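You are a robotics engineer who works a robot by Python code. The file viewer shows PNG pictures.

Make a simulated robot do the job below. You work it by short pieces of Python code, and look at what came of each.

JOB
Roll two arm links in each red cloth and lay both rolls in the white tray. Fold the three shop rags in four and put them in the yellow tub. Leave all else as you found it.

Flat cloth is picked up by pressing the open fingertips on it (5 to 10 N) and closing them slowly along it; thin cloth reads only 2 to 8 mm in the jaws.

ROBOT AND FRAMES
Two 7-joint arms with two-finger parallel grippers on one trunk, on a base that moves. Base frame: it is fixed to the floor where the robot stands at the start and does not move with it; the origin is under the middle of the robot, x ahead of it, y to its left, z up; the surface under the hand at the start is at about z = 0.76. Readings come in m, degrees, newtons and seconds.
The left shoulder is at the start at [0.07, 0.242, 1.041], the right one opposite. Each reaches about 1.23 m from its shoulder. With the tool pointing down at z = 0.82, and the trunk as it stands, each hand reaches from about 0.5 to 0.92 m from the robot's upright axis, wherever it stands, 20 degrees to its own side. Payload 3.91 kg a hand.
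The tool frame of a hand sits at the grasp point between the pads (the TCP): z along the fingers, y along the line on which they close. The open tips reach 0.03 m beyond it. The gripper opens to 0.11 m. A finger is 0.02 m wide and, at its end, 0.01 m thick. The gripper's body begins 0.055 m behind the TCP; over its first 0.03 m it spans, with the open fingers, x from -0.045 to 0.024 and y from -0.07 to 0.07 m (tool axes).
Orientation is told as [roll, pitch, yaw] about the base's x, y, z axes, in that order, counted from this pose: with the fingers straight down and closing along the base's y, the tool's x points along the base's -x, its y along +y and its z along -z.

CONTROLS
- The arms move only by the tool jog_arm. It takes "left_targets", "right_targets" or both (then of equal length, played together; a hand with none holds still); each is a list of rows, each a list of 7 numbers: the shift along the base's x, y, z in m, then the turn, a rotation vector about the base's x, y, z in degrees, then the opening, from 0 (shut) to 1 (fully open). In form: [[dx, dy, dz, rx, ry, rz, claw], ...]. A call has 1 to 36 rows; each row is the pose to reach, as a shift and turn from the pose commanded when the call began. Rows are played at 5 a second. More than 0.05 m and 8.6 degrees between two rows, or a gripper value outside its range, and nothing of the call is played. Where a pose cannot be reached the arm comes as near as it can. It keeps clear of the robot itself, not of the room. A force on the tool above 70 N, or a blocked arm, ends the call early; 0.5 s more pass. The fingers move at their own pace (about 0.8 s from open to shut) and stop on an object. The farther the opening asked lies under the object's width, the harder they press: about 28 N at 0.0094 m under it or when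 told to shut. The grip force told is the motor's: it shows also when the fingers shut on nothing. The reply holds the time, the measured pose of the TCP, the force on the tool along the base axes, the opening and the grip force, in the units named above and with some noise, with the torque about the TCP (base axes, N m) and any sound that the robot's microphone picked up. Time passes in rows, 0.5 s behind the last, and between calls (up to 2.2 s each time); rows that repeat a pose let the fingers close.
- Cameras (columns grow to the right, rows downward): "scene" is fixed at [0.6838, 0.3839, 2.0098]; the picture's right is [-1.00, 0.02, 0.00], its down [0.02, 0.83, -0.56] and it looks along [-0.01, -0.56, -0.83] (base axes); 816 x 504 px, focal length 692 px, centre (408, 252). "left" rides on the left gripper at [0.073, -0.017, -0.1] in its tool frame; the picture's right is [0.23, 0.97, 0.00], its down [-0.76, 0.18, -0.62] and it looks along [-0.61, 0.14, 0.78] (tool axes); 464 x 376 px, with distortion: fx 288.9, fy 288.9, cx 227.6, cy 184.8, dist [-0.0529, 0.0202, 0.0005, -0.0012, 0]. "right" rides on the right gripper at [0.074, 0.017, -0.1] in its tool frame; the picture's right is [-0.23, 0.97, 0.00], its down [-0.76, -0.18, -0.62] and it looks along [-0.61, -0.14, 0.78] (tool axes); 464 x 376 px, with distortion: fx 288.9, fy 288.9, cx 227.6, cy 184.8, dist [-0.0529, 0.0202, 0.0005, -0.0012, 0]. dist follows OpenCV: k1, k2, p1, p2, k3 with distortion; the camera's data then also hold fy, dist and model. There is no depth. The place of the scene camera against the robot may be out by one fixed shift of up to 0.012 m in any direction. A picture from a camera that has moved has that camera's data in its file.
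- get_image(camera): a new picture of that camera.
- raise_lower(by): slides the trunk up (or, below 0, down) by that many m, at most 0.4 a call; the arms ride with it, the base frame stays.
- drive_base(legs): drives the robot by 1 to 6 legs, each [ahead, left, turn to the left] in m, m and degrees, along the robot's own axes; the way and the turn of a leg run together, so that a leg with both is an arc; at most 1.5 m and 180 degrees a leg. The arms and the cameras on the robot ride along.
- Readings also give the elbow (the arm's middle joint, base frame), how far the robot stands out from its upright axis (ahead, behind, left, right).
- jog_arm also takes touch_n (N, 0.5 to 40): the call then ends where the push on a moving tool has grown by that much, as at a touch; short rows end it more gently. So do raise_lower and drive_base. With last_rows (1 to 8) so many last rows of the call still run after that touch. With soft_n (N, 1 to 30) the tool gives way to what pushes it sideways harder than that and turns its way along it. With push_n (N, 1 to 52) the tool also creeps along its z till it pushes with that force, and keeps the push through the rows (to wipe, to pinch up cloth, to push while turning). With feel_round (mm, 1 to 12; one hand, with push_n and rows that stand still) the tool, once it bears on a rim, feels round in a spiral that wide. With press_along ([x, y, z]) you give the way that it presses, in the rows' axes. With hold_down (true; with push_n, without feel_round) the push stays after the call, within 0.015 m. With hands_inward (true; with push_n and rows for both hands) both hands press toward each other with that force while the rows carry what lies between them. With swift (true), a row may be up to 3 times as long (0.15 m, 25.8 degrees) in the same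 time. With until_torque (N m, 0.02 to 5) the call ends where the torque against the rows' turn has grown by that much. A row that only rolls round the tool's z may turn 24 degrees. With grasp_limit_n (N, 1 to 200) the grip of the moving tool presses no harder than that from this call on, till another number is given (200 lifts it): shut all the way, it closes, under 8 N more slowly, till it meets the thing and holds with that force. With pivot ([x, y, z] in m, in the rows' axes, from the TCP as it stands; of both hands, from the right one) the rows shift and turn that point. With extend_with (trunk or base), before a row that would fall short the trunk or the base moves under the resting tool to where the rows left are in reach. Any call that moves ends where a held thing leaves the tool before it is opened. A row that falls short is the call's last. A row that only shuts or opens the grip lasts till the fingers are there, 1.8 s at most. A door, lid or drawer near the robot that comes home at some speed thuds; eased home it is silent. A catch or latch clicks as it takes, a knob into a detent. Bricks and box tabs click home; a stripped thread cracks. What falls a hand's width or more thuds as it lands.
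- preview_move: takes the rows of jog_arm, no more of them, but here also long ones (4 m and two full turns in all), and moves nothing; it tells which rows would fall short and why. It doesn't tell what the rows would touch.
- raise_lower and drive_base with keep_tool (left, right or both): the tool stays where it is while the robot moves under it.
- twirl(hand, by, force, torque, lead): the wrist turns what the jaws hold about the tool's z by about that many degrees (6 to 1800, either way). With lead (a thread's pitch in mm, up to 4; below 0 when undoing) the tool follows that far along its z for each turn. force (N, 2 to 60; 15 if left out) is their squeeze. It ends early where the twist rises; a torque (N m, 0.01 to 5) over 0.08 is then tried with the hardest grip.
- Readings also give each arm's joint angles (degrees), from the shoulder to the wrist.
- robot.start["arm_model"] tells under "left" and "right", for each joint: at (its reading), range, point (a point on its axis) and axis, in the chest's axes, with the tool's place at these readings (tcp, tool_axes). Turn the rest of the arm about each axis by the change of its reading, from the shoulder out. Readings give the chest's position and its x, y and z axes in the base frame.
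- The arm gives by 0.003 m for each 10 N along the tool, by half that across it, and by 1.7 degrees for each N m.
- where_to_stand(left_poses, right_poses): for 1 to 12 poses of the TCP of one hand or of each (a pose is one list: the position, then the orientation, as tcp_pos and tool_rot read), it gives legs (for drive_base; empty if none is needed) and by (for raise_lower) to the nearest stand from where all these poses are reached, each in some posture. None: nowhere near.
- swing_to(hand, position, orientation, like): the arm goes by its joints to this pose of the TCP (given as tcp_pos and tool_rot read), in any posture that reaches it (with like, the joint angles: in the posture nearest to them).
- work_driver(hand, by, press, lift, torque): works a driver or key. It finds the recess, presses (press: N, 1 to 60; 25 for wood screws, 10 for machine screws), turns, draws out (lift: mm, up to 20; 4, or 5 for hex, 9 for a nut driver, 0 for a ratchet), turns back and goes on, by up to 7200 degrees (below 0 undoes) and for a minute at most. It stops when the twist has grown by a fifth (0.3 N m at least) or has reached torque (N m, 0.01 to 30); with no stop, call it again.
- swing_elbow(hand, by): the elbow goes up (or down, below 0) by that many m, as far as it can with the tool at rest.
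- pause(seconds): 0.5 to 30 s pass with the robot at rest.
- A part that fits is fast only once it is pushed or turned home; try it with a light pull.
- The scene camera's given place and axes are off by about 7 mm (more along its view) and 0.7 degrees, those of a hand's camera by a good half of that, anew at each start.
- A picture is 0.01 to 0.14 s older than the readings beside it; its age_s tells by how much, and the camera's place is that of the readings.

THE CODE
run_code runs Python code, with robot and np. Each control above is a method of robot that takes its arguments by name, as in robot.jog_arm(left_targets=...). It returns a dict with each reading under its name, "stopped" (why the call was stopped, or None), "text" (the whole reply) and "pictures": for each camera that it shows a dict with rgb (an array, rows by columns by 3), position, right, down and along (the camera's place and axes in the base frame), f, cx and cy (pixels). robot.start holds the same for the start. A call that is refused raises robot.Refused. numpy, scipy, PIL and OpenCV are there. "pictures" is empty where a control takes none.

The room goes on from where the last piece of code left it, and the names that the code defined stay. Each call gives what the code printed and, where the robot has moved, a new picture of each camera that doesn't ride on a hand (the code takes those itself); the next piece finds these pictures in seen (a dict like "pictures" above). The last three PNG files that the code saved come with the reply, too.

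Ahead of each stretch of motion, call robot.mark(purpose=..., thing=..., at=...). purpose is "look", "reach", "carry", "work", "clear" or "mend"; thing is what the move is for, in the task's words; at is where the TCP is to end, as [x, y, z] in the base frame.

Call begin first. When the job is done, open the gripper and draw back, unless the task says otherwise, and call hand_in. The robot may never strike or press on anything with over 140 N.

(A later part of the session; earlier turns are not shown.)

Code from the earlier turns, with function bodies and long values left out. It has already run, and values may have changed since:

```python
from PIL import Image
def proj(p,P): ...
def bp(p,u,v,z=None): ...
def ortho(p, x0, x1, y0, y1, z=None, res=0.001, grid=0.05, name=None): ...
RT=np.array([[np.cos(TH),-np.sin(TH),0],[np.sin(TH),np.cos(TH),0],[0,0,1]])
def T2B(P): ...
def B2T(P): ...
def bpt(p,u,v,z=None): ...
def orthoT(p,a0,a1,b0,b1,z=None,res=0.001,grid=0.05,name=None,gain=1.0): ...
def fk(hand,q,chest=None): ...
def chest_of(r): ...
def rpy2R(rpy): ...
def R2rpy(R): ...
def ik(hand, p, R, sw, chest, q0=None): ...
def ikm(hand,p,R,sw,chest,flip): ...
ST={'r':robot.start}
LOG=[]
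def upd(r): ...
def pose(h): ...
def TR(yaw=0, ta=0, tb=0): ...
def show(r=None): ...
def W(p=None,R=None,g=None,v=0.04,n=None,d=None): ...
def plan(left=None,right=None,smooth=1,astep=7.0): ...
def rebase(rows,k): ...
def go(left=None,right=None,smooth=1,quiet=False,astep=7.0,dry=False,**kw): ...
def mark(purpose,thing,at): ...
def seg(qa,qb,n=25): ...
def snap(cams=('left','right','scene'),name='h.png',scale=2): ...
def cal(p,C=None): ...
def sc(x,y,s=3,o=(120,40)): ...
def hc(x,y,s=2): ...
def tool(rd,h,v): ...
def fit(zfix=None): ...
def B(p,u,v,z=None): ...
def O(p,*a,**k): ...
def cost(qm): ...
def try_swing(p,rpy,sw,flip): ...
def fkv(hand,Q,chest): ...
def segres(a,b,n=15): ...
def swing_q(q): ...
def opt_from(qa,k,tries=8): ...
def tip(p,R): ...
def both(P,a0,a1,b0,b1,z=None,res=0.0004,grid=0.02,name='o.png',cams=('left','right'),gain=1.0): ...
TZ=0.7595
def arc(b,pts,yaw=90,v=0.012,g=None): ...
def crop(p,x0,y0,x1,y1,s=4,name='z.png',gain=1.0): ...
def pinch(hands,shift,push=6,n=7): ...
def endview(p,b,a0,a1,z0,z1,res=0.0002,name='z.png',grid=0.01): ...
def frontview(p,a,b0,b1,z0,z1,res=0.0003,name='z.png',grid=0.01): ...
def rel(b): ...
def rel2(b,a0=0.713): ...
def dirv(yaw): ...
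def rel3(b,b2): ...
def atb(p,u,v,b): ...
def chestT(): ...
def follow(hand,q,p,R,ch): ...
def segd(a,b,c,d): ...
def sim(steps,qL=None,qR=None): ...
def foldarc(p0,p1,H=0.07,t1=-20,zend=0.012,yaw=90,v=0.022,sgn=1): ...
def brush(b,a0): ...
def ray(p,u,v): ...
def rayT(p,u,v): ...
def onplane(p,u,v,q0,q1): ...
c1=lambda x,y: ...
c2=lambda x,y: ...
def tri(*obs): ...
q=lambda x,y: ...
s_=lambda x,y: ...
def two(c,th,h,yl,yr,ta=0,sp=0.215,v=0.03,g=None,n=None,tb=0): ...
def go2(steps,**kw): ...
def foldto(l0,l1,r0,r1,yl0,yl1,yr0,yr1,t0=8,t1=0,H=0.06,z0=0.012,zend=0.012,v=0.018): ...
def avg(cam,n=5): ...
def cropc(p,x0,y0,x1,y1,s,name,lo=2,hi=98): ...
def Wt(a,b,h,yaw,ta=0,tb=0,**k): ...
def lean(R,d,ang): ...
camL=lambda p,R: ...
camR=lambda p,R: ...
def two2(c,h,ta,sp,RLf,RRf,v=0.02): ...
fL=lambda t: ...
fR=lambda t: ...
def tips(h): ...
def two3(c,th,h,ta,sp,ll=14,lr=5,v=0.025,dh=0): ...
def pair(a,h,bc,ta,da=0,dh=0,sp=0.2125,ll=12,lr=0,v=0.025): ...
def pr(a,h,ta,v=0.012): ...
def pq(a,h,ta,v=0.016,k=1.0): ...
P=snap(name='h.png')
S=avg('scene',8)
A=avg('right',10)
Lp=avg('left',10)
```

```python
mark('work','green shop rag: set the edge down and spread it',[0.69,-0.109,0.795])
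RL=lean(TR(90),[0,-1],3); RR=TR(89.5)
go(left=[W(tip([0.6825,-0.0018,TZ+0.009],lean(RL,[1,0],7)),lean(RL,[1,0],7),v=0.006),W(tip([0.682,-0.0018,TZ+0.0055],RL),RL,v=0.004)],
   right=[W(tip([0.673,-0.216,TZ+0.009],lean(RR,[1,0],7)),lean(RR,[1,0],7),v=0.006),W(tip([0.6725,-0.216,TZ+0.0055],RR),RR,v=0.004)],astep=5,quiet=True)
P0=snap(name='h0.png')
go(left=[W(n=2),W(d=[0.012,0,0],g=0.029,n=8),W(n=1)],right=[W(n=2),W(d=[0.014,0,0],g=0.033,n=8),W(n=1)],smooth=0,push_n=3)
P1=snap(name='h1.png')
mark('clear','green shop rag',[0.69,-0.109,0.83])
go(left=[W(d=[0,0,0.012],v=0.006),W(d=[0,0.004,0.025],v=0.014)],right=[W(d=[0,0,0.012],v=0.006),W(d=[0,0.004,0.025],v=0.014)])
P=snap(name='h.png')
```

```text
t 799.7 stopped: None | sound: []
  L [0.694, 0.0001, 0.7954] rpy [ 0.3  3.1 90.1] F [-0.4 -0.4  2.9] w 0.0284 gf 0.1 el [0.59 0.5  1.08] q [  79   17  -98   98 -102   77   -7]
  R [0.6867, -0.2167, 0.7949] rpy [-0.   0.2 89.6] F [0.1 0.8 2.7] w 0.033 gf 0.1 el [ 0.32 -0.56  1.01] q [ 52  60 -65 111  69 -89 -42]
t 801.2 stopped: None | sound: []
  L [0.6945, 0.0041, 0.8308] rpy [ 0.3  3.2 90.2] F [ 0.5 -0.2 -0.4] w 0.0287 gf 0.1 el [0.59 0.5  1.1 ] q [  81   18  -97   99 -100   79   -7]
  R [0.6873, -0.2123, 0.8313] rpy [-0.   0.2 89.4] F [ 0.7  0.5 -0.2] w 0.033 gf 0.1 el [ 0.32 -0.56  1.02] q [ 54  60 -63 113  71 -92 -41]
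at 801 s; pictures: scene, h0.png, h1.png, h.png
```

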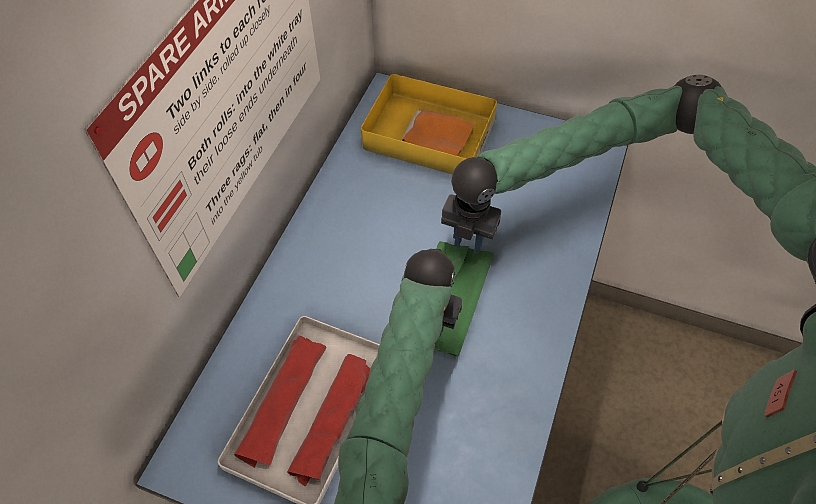

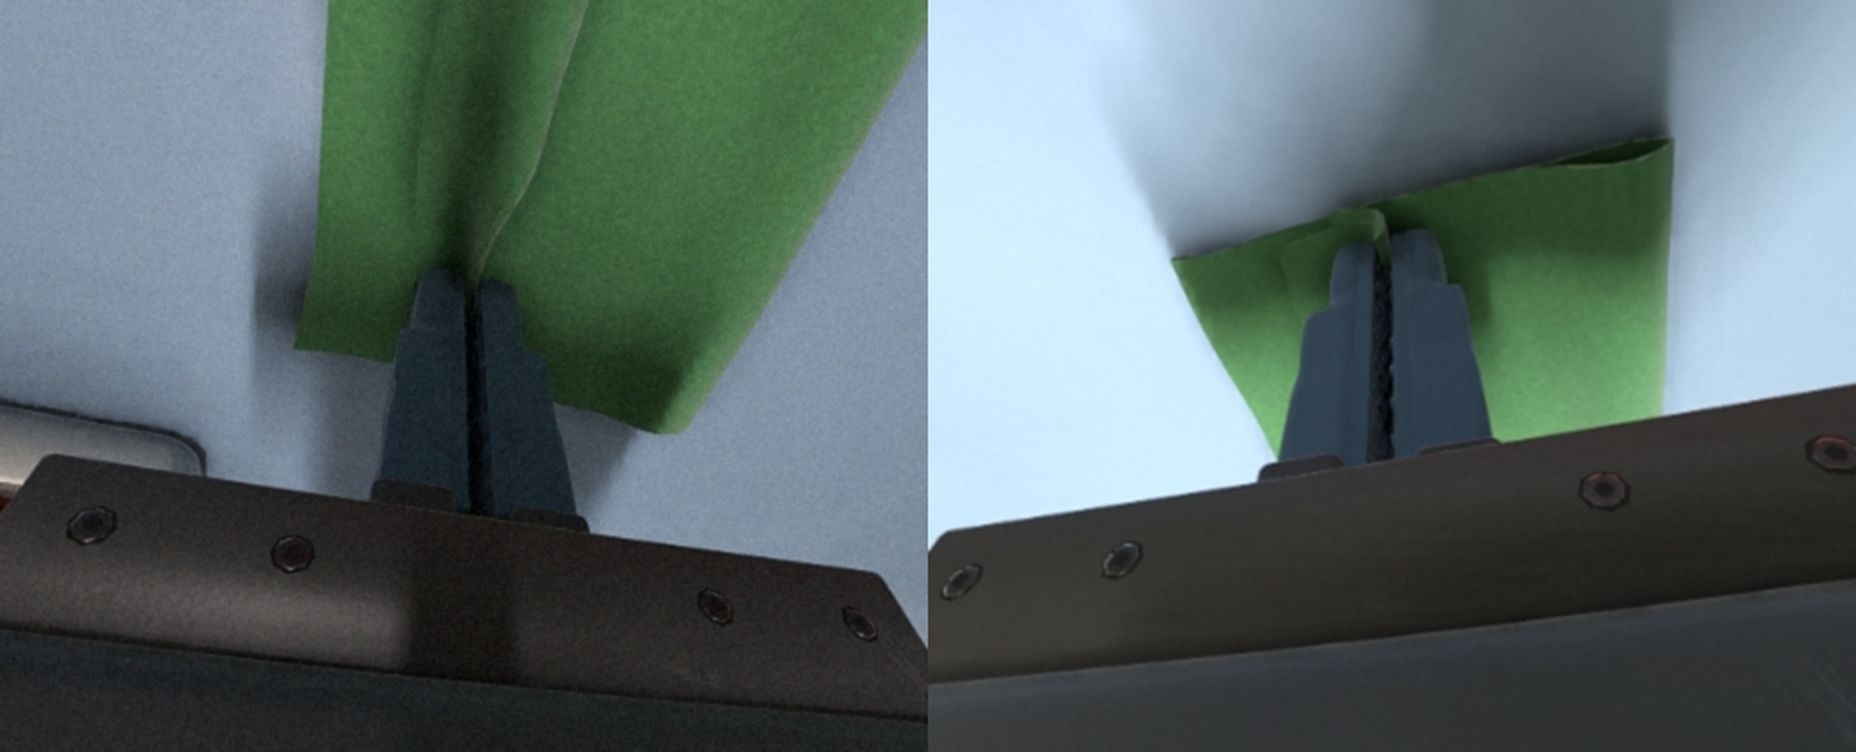

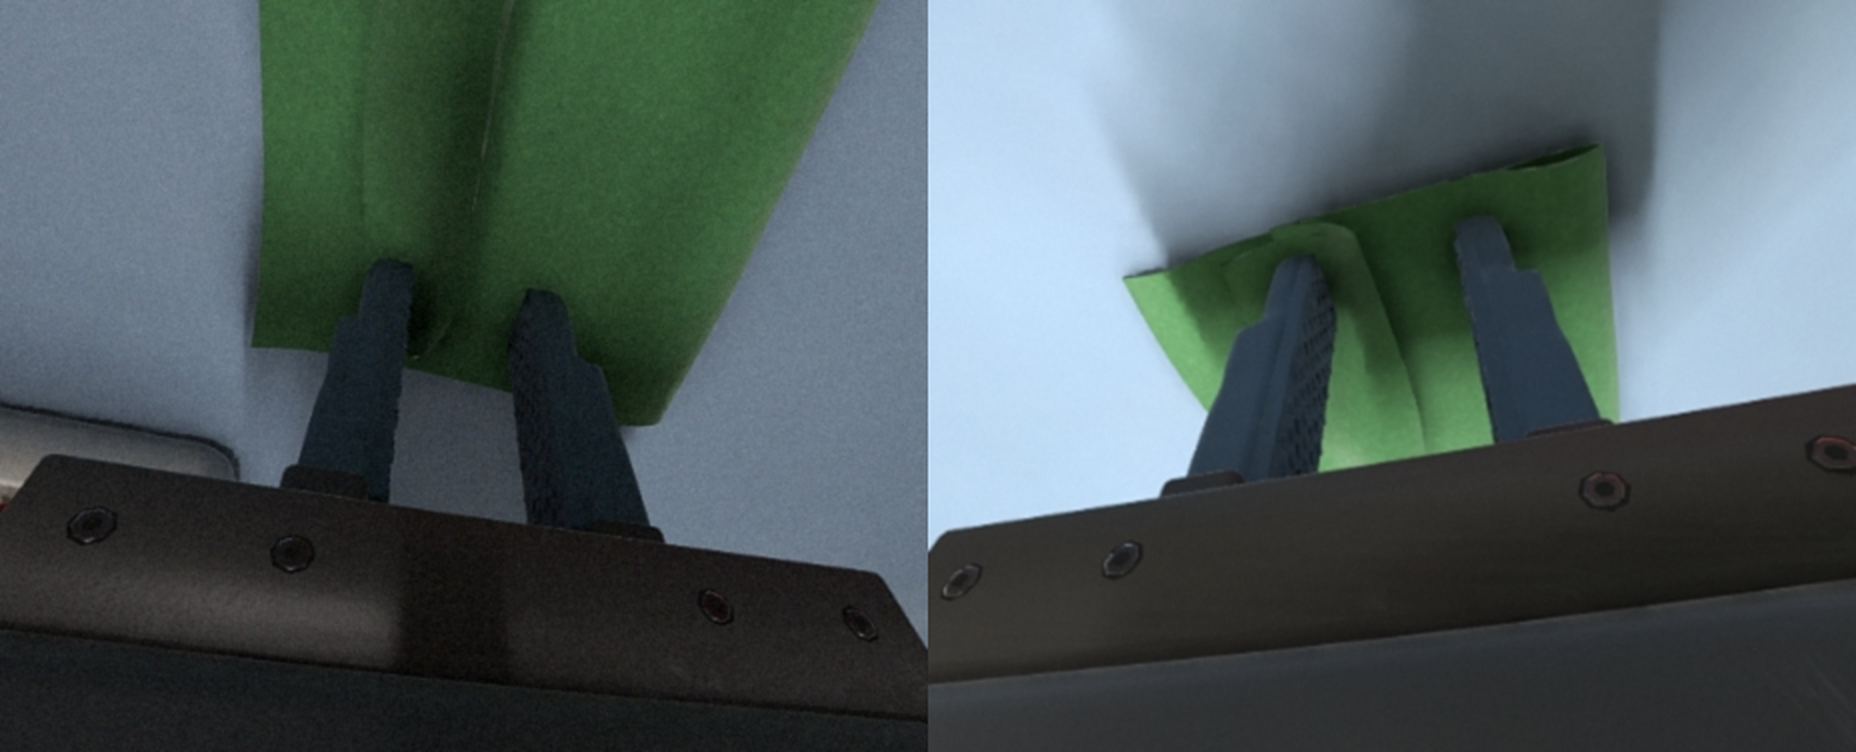

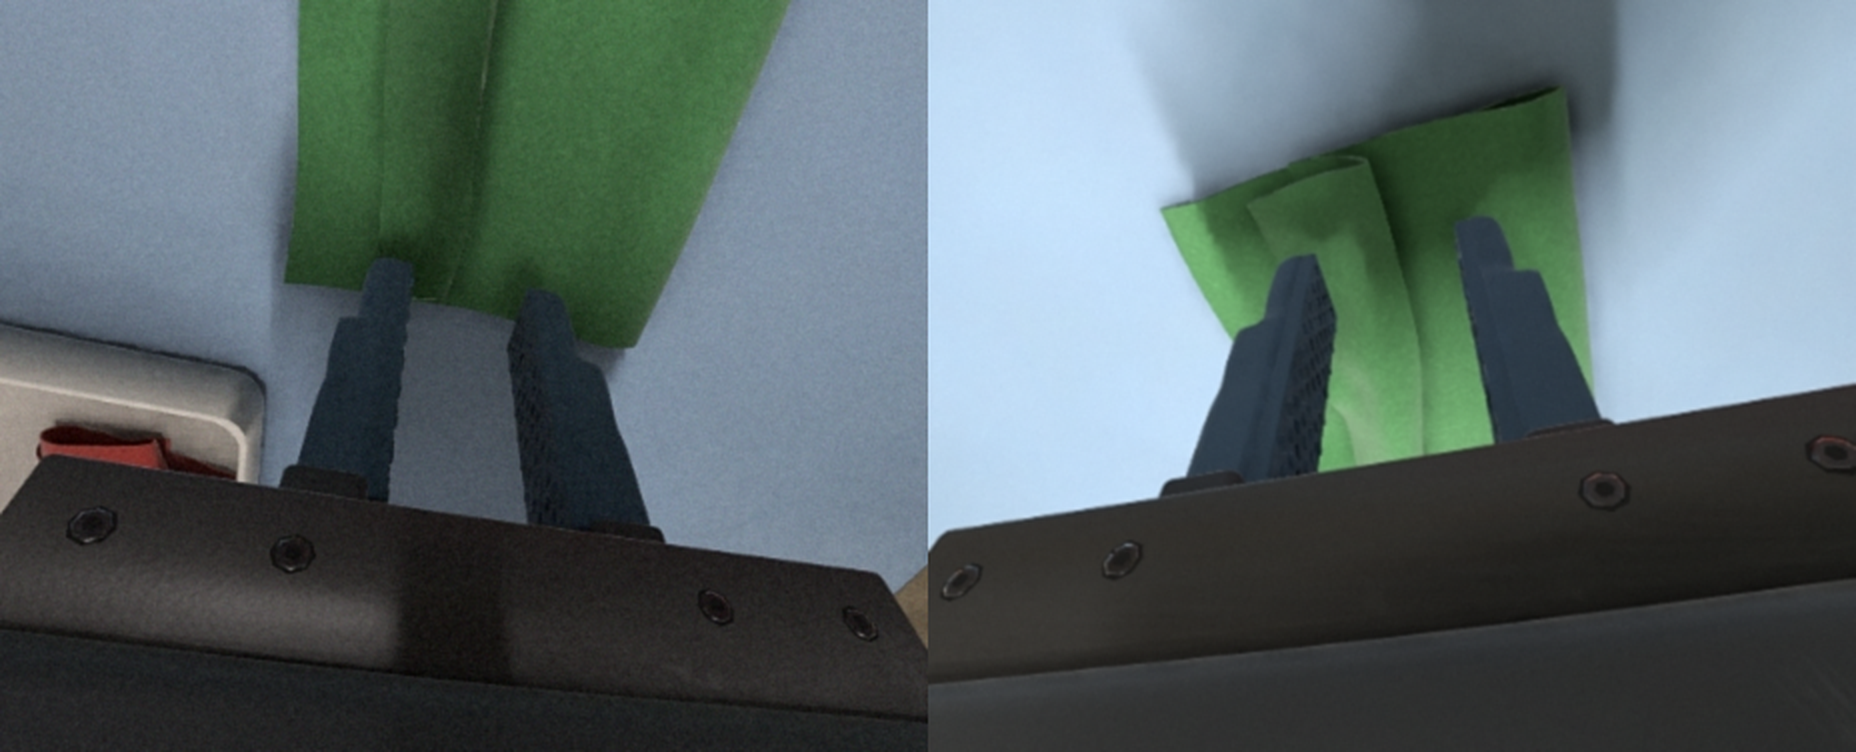

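```python
PA={'left':avg('left',10),'right':avg('right',10)}
both(PA,0.61,0.78,-0.26,0.05,z=TZ+0.006,res=0.00035,name='o.png',gain=1.5,grid=0.01)
cropc(PA['left'],130,0,400,190,5,'z2.png')
cropc(PA['right'],105,30,345,240,5,'z.png')
```

```text
at 801 s; pictures: o.png, z2.png, z.png
```

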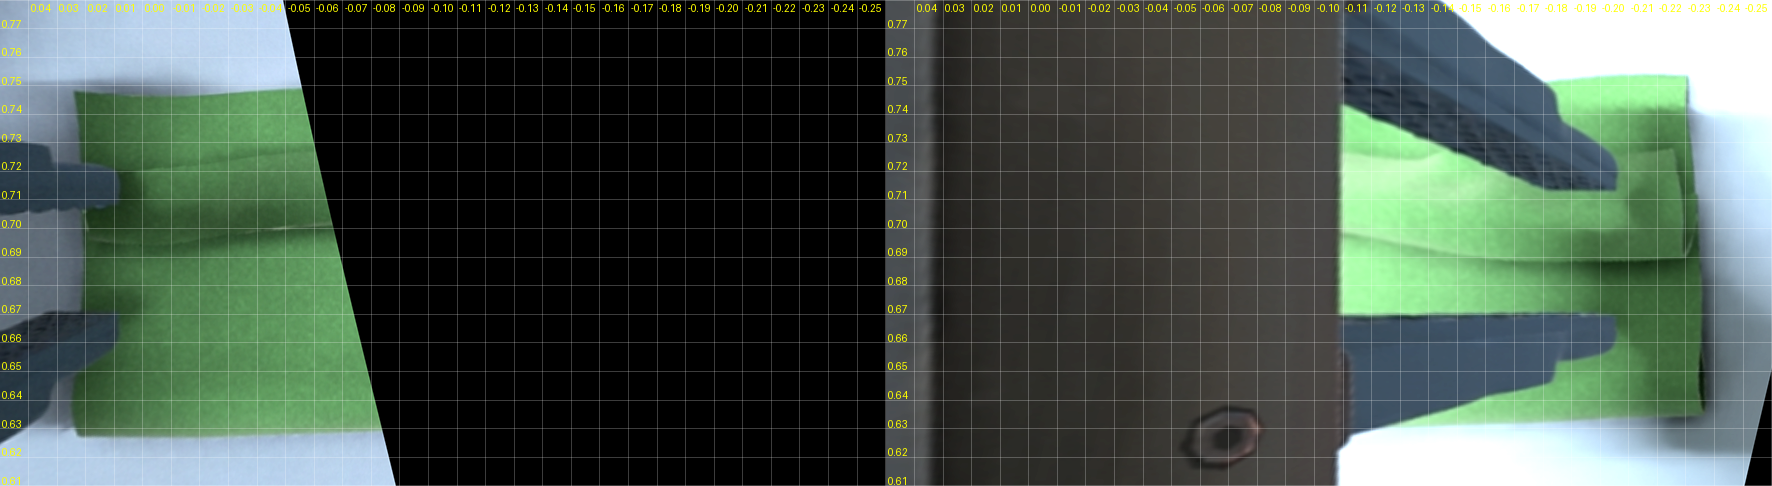

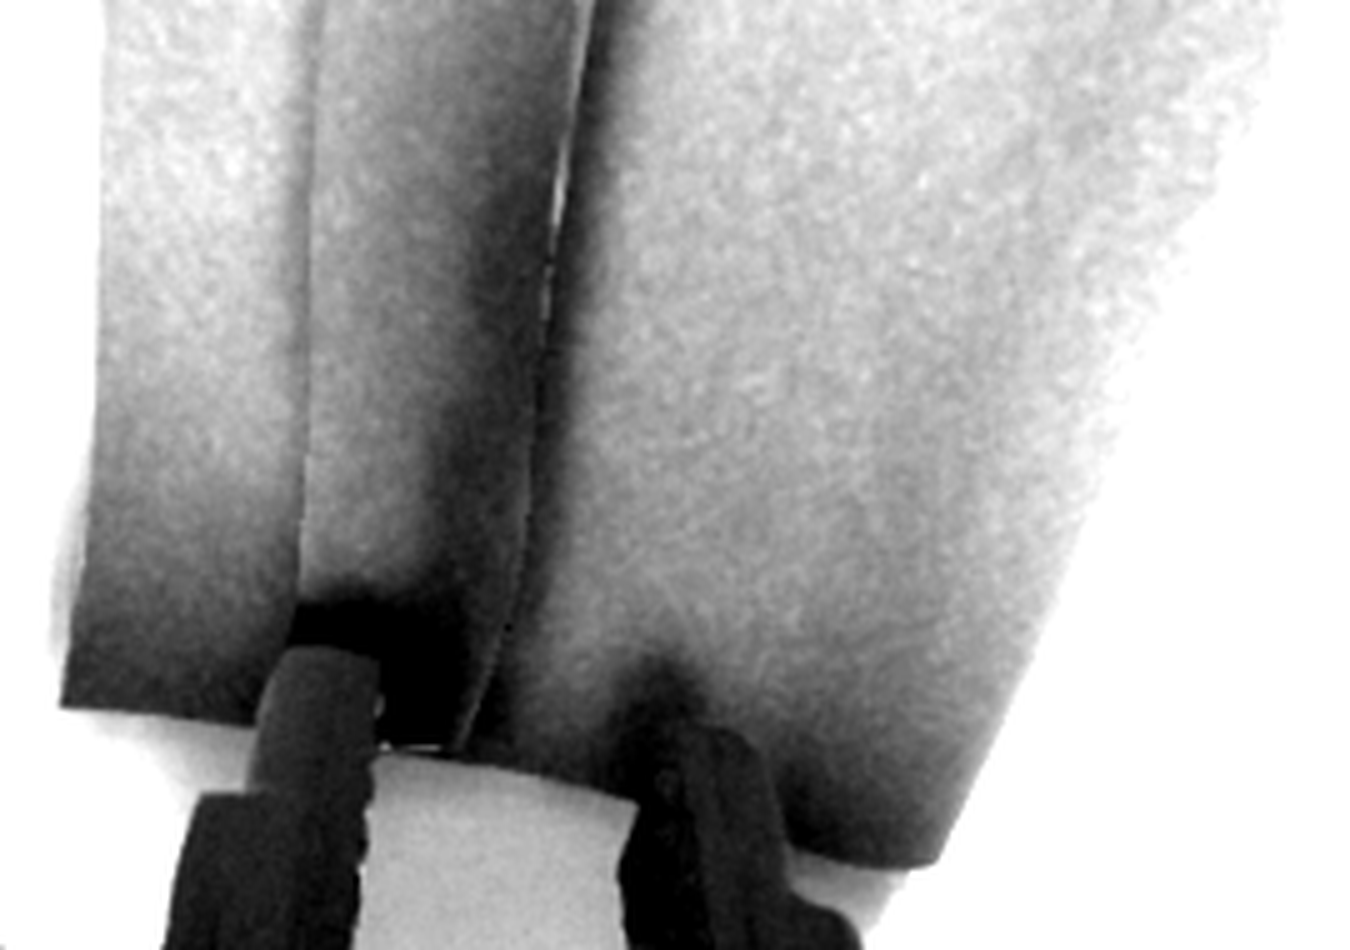

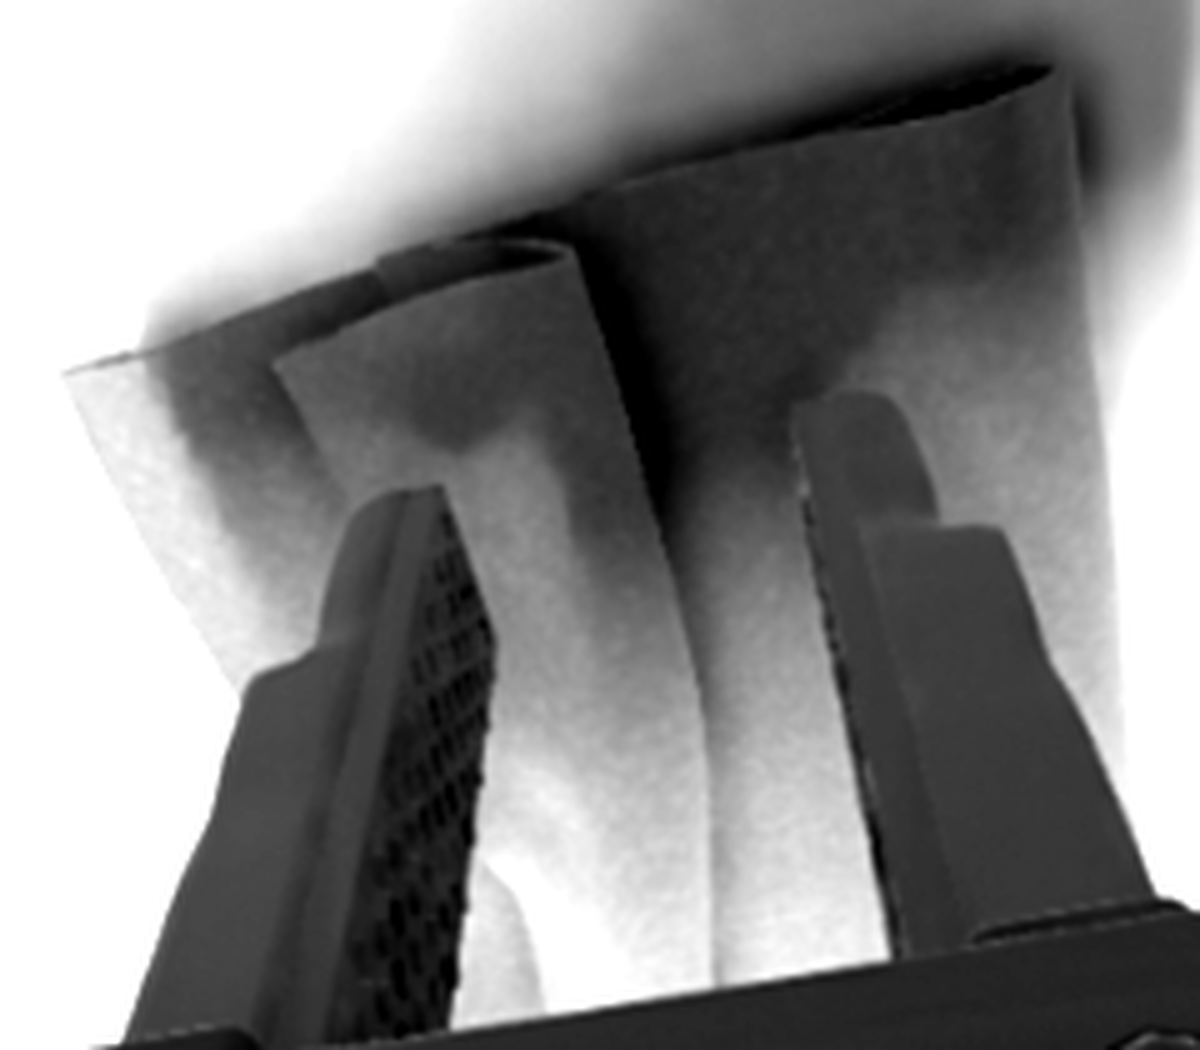

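```python
print({k:v for k,v in ST['r'].items() if 'torque' in k})
mark('mend','green shop rag: smooth out the pleat',[0.698,-0.117,0.80])
RL=lean(TR(90),[0,-1],2); RR=TR(90)
go(left=[W(tip([0.698,-0.032,TZ+0.022],RL),RL,g=0.041,v=0.014),W(tip([0.698,-0.034,TZ+0.012],RL),RL,v=0.006)],right=[W(tip([0.6975,-0.203,TZ+0.022],RR),RR,g=0.041,v=0.014),W(tip([0.6975,-0.202,TZ+0.012],RR),RR,v=0.006)])
PA={'left':avg('left',8),'right':avg('right',8)}
im=np.hstack([np.clip(PA['left']['rgb'][:230,110:400]*1.9,0,255),np.clip(PA['right']['rgb'][:230,80:370]*1.3,0,255)]).astype(np.uint8)
Image.fromarray(im).resize((im.shape[1]*3,im.shape[0]*3),Image.LANCZOS).save('h.png')
both(PA,0.61,0.78,-0.26,0.05,z=TZ+0.006,res=0.00035,name='o.png',gain=1.5,grid=0.01)
print({k:v for k,v in ST['r'].items() if 'torque' in k})
```

```text
{'left_torque': [0.05, 0.04, -0.01], 'right_torque': [-0.04, 0.13, 0.01]}
t 802.9 stopped: None | sound: []
  L [0.6977, -0.0327, 0.8023] rpy [-0.2  2.2 90.1] F [ 0.2 -0.2 -0.3] w 0.0406 gf 0.0 el [0.59 0.46 1.09] q [  80   13  -98   95 -102   78   -6]
  R [0.6969, -0.2022, 0.8007] rpy [ 0.3  0.  90.2] F [ 0.8 -0.   0.3] w 0.0413 gf 0.0 el [ 0.33 -0.55  1.01] q [ 53  58 -64 111  70 -90 -42]
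{'left_torque': [0.04, 0.02, -0.01], 'right_torque': [0.02, 0.12, 0.01]}
at 803 s; pictures: scene, h.png, o.png
```

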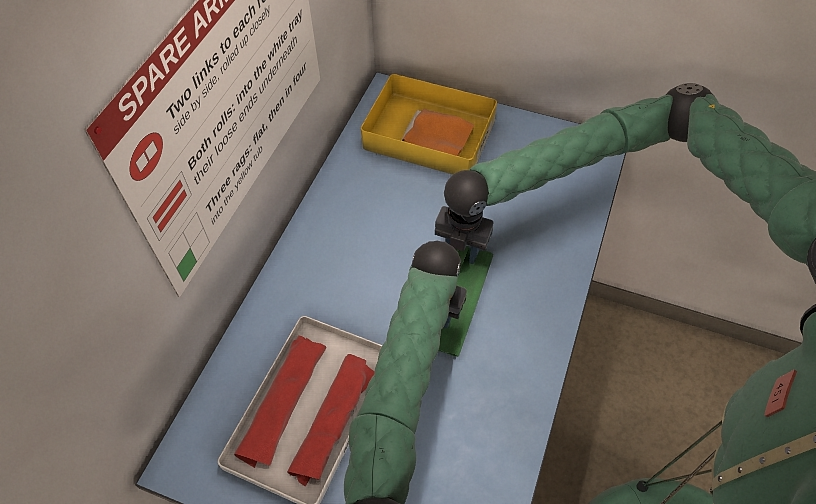

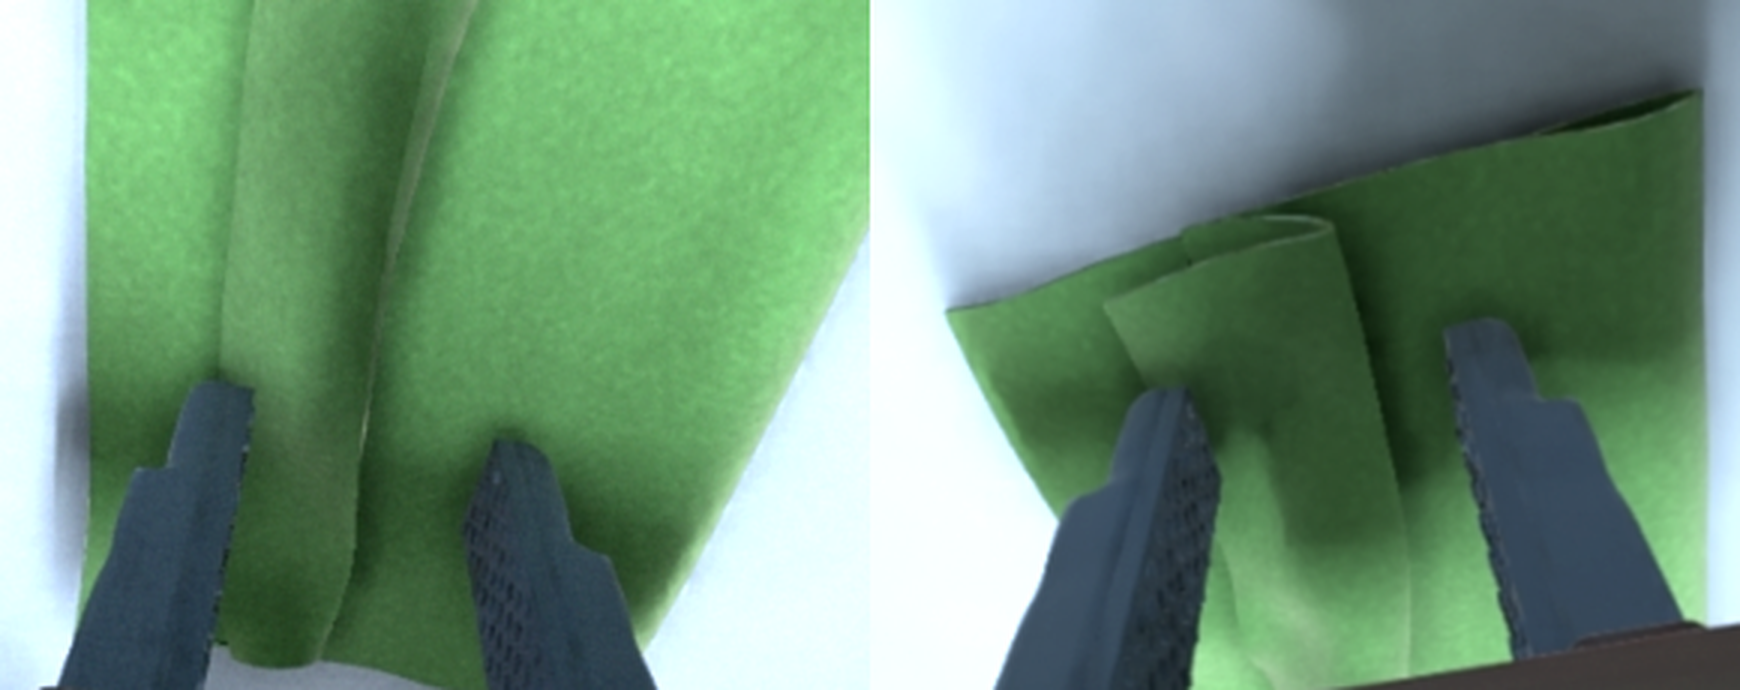

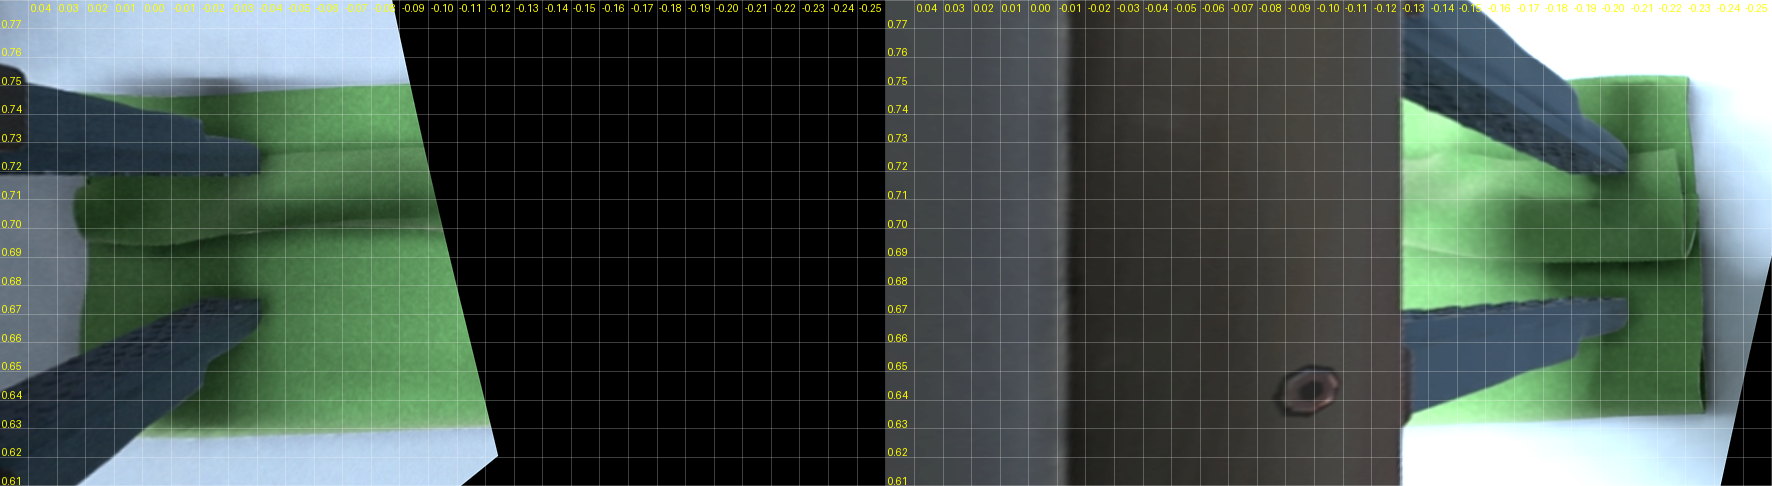

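```python
RL=lean(lean(TR(90),[0,-1],1),[1,0],0.3); RR=TR(90,0.4)
go(left=[W(tip([0.698,-0.034,TZ+0.005],RL),RL,v=0.004)],right=[W(tip([0.698,-0.202,TZ+0.005],RR),RR,v=0.004)],quiet=True)
go(left=[W(n=4),W(d=[0.012,0,0],g=0.065,n=10),W(n=1)],right=[W(n=4),W(d=[0.012,0,0],g=0.065,n=10),W(n=1)],smooth=0,push_n=5)
print({k:v for k,v in ST['r'].items() if 'torque' in k})
def look2():
    global PA
    PA={'left':avg('left',8),'right':avg('right',8)}
    im=np.hstack([np.clip(PA['left']['rgb'][:250,90:400]*1.9,0,255),np.clip(PA['right']['rgb'][:250,60:370]*1.3,0,255)]).astype(np.uint8)
    Image.fromarray(im).resize((im.shape[1]*3,im.shape[0]*3),Image.LANCZOS).save('h.png')
    both(PA,0.60,0.80,-0.26,0.05,z=TZ+0.006,res=0.00035,name='o.png',gain=1.5,grid=0.01)
look2()
```

```text
t 807.1 stopped: None | sound: []
  L [0.7092, -0.0345, 0.793] rpy [-0.3  0.6 89.6] F [-1.3 -0.2  6. ] w 0.0647 gf 0.0 el [0.6  0.45 1.09] q [  80   12  -99   92 -102   79   -8]
  R [0.7099, -0.2019, 0.7932] rpy [-0.5  0.1 90. ] F [-0.9  0.9  5.4] w 0.0653 gf 0.3 el [ 0.34 -0.54  1.  ] q [ 53  57 -64 109  68 -90 -42]
{'left_torque': [0.03, 0.01, 0.0], 'right_torque': [-0.02, 0.27, 0.0]}
at 807 s; pictures: scene, h.png, o.png
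```

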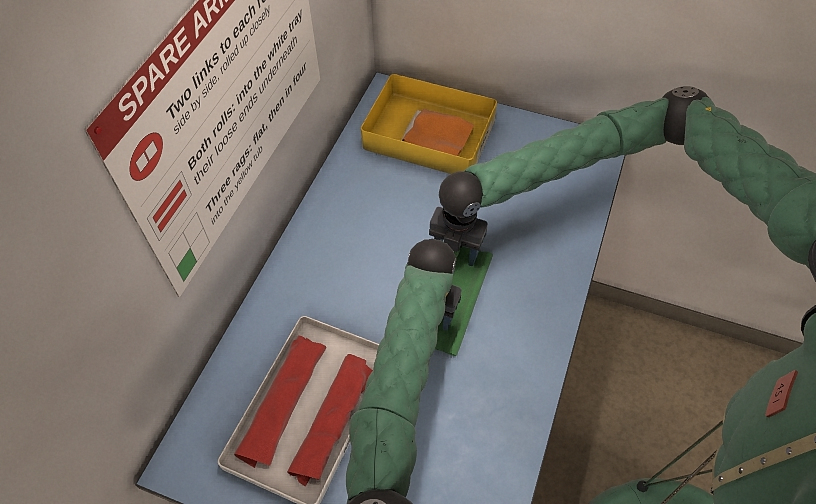

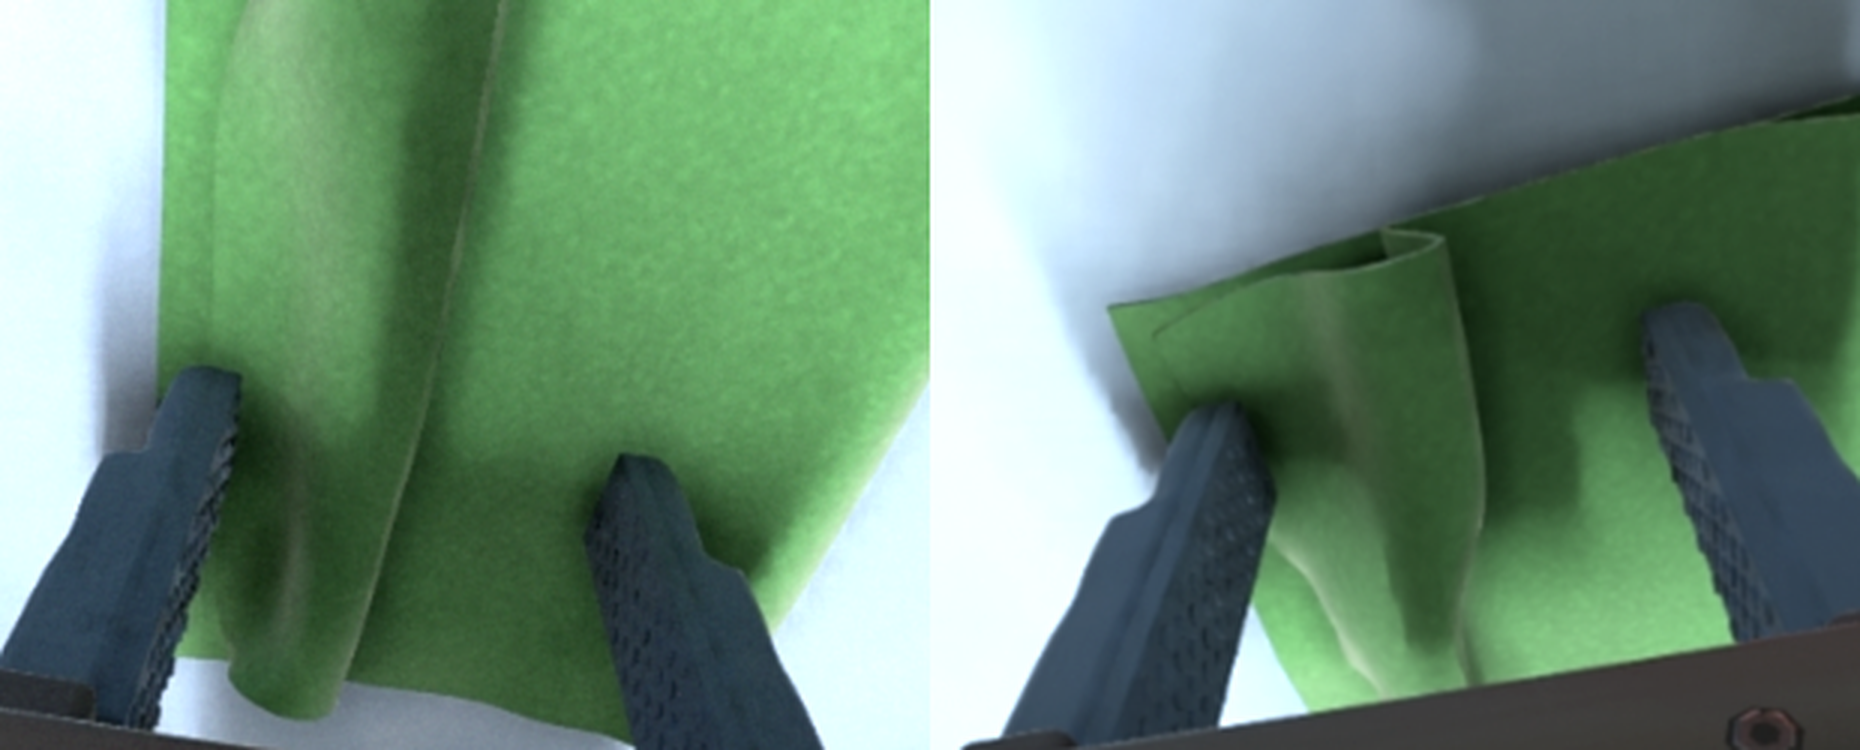

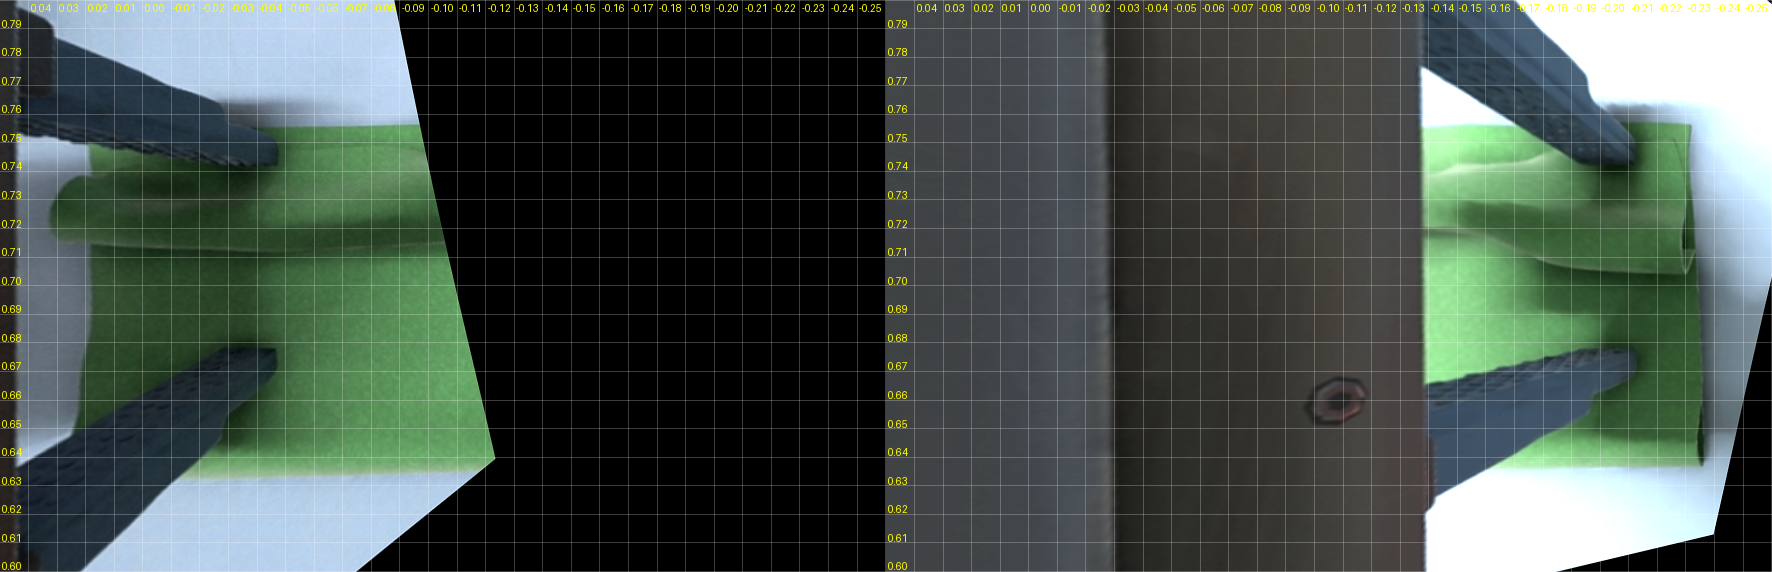

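```python
RL=lean(lean(TR(89.6),[0,-1],0.6),[1,0],-0.2); RR=TR(90,-0.5)
go(left=[W(R=RL,n=3),W(d=[-0.0085,0,0],g=0.083,n=8),W(n=1)],right=[W(R=RR,n=3),W(d=[-0.0085,0,0],g=0.083,n=8),W(n=1)],smooth=0,push_n=5)
print({k:v for k,v in ST['r'].items() if 'torque' in k})
look2()
```

```text
t 809.7 stopped: None | sound: []
  L [0.7018, -0.0339, 0.793] rpy [-0.1  1.  89.6] F [ 1.9 -0.1  6. ] w 0.0832 gf 0.6 el [0.59 0.45 1.08] q [  79   12  -98   93 -102   79   -8]
  R [0.7022, -0.2013, 0.7932] rpy [ 0.1  0.2 90.2] F [1.8 0.9 4.4] w 0.0825 gf 0.1 el [ 0.33 -0.54  1.  ] q [ 52  57 -64 110  69 -90 -42]
{'left_torque': [-0.03, -0.17, -0.01], 'right_torque': [-0.07, 0.02, 0.02]}
at 810 s; pictures: scene, h.png, o.png
```

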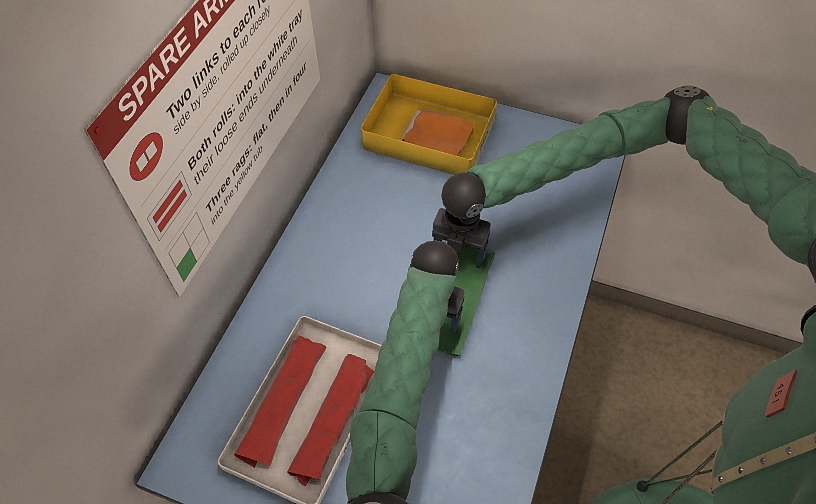

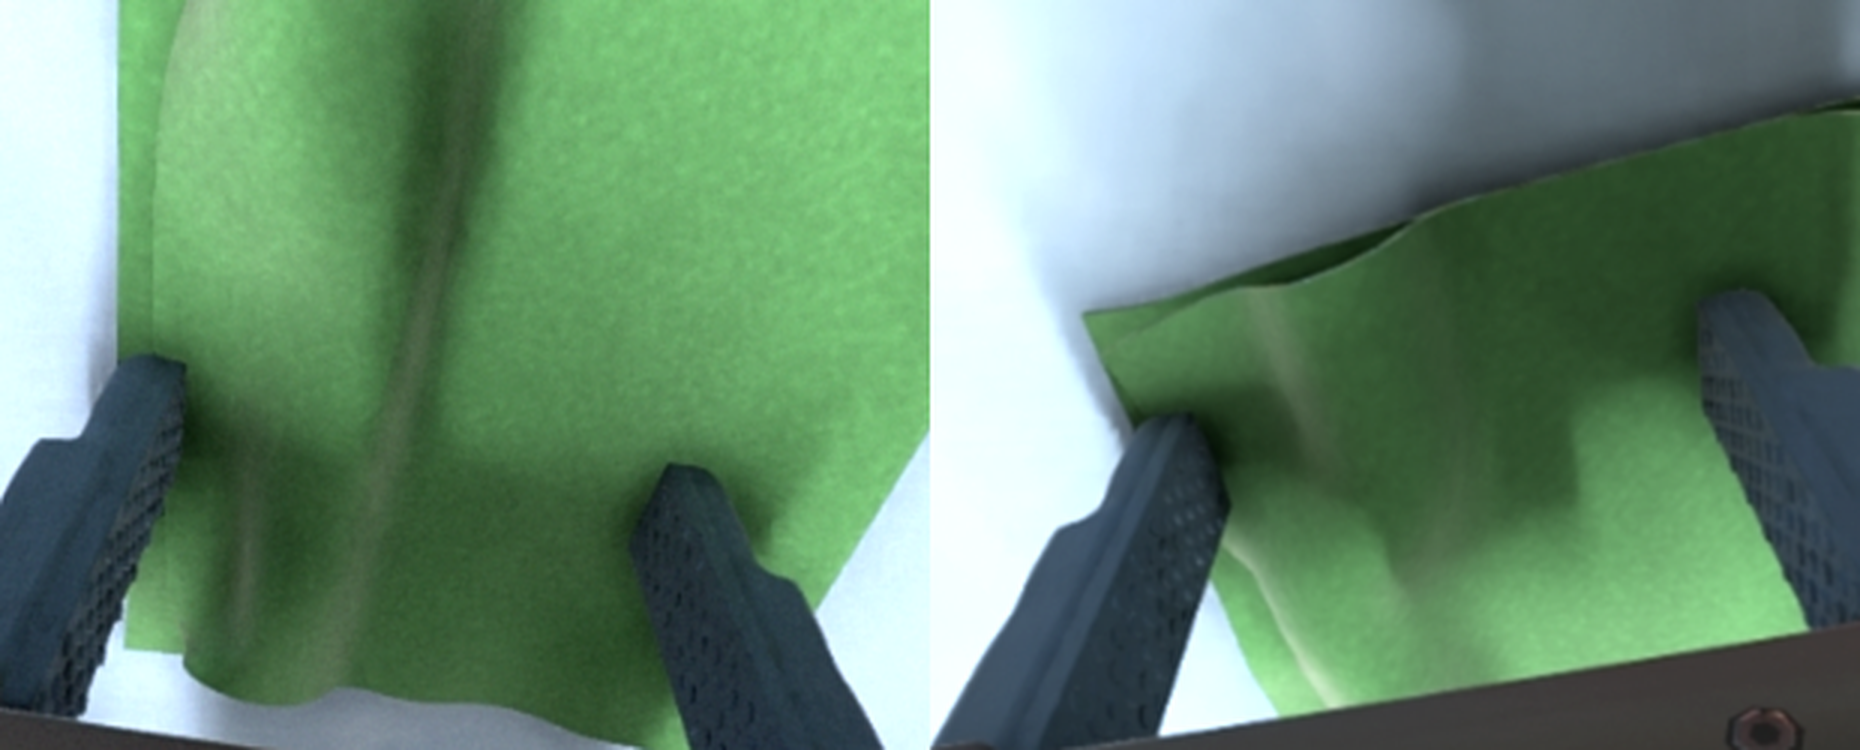

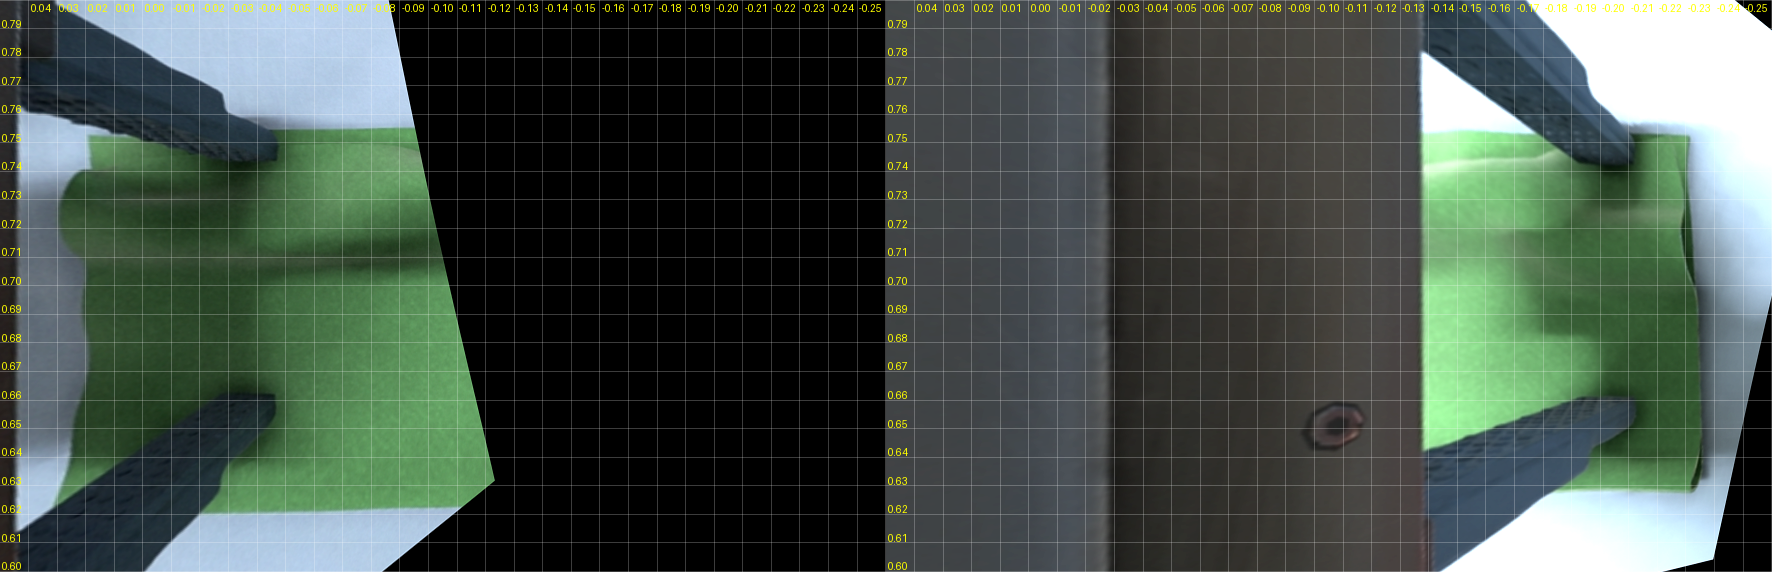

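```python
for r in LOG:
    pr_=B2T(r['right_tcp_pos'])
    if 430<r['time']<680 and abs(R2rpy(RT.T@rpy2R(r['right_tool_rot']))[2])<50 and r['right_grip_width']<0.06 and (530<r['time']<560 or 605<r['time']<640):
        print(r['time'],'L',B2T(r['left_tcp_pos']).round(3),R2rpy(RT.T@rpy2R(r['left_tool_rot'])).round(0),'R',pr_.round(3),R2rpy(RT.T@rpy2R(r['right_tool_rot'])).round(0),r['right_grip_width'],B2T(r['right_elbow']).round(2))
Lw=[W(d=[0,0,0.014],v=0.006),W([0.69,0.03,0.86],TR(85),v=0.03),W([0.66,0.14,0.91],TR(70),v=0.04),W([0.62,0.27,0.95],TR(55),g=0.10,v=0.04)]
Rw=[W(d=[0,0,0.014],v=0.006),W([0.70,-0.195,0.84],TR(75),v=0.03),W([0.698,-0.155,0.845],TR(40),g=0.06),W([0.695,-0.107,0.84],TR(0),g=0.05)]
go(Lw,Rw,dry=True)
```

```text
532.4 L [ 0.875 -0.001  0.92 ] [ 0.  0. -0.] R [ 0.636 -0.057  0.86 ] [ 0.  0. 10.] 0.0558 [ 0.39 -0.48  0.96]
533.9 L [ 0.875 -0.001  0.919] [ 0.  0. -0.] R [ 0.634 -0.057  0.795] [ 0.  0. 10.] 0.0558 [ 0.37 -0.48  0.93]
539.3 L [ 0.875 -0.001  0.919] [ 0.  0. -0.] R [ 0.634 -0.057  0.792] [-0. -0. 10.] 0.0109 [ 0.37 -0.48  0.93]
550.1 L [0.76  0.149 0.9  ] [ 0. -0. 90.] R [ 0.757 -0.121  1.024] [  0. -15.  -0.] 0.0099 [ 0.42 -0.5   1.06]
557.3 L [0.76  0.149 0.9  ] [ 0. -0. 90.] R [ 0.547 -0.109  0.819] [ 0. -4.  0.] 0.0099 [ 0.3  -0.56  0.99]
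610.9 L [0.859 0.011 0.92 ] [  0.   0. 140.] R [ 0.667 -0.111  0.794] [ 0.  0. -2.] 0.0492 [ 0.35 -0.51  0.96]
616.3 L [0.859 0.011 0.92 ] [  0.   0. 140.] R [ 0.667 -0.111  0.792] [ 0. -0. -2.] 0.004 [ 0.35 -0.51  0.95]
618.4 L [0.86 0.01 0.92] [  0.   0. 140.] R [ 0.667 -0.115  0.872] [ 0.  0. -2.] 0.004 [ 0.37 -0.51  0.98]
634.9 L [0.72 0.16 0.9 ] [  0.   0. 100.] R [ 0.871 -0.099  0.875] [ 0.  0. -0.] 0.0297 [ 0.47 -0.39  0.96]
637.2 L [0.72  0.161 0.9  ] [  0.   0. 100.] R [1.033 0.014 0.838] [ -0. -20.   0.] 0.0436 [ 0.54 -0.26  0.97]
639.5 L [0.72  0.161 0.9  ] [  0.   0. 100.] R [1.044 0.011 0.796] [  0. -20.   0.] 0.0436 [ 0.54 -0.25  0.96]
18 rows; every row is in reach
at 810 s; pictures: scene
```

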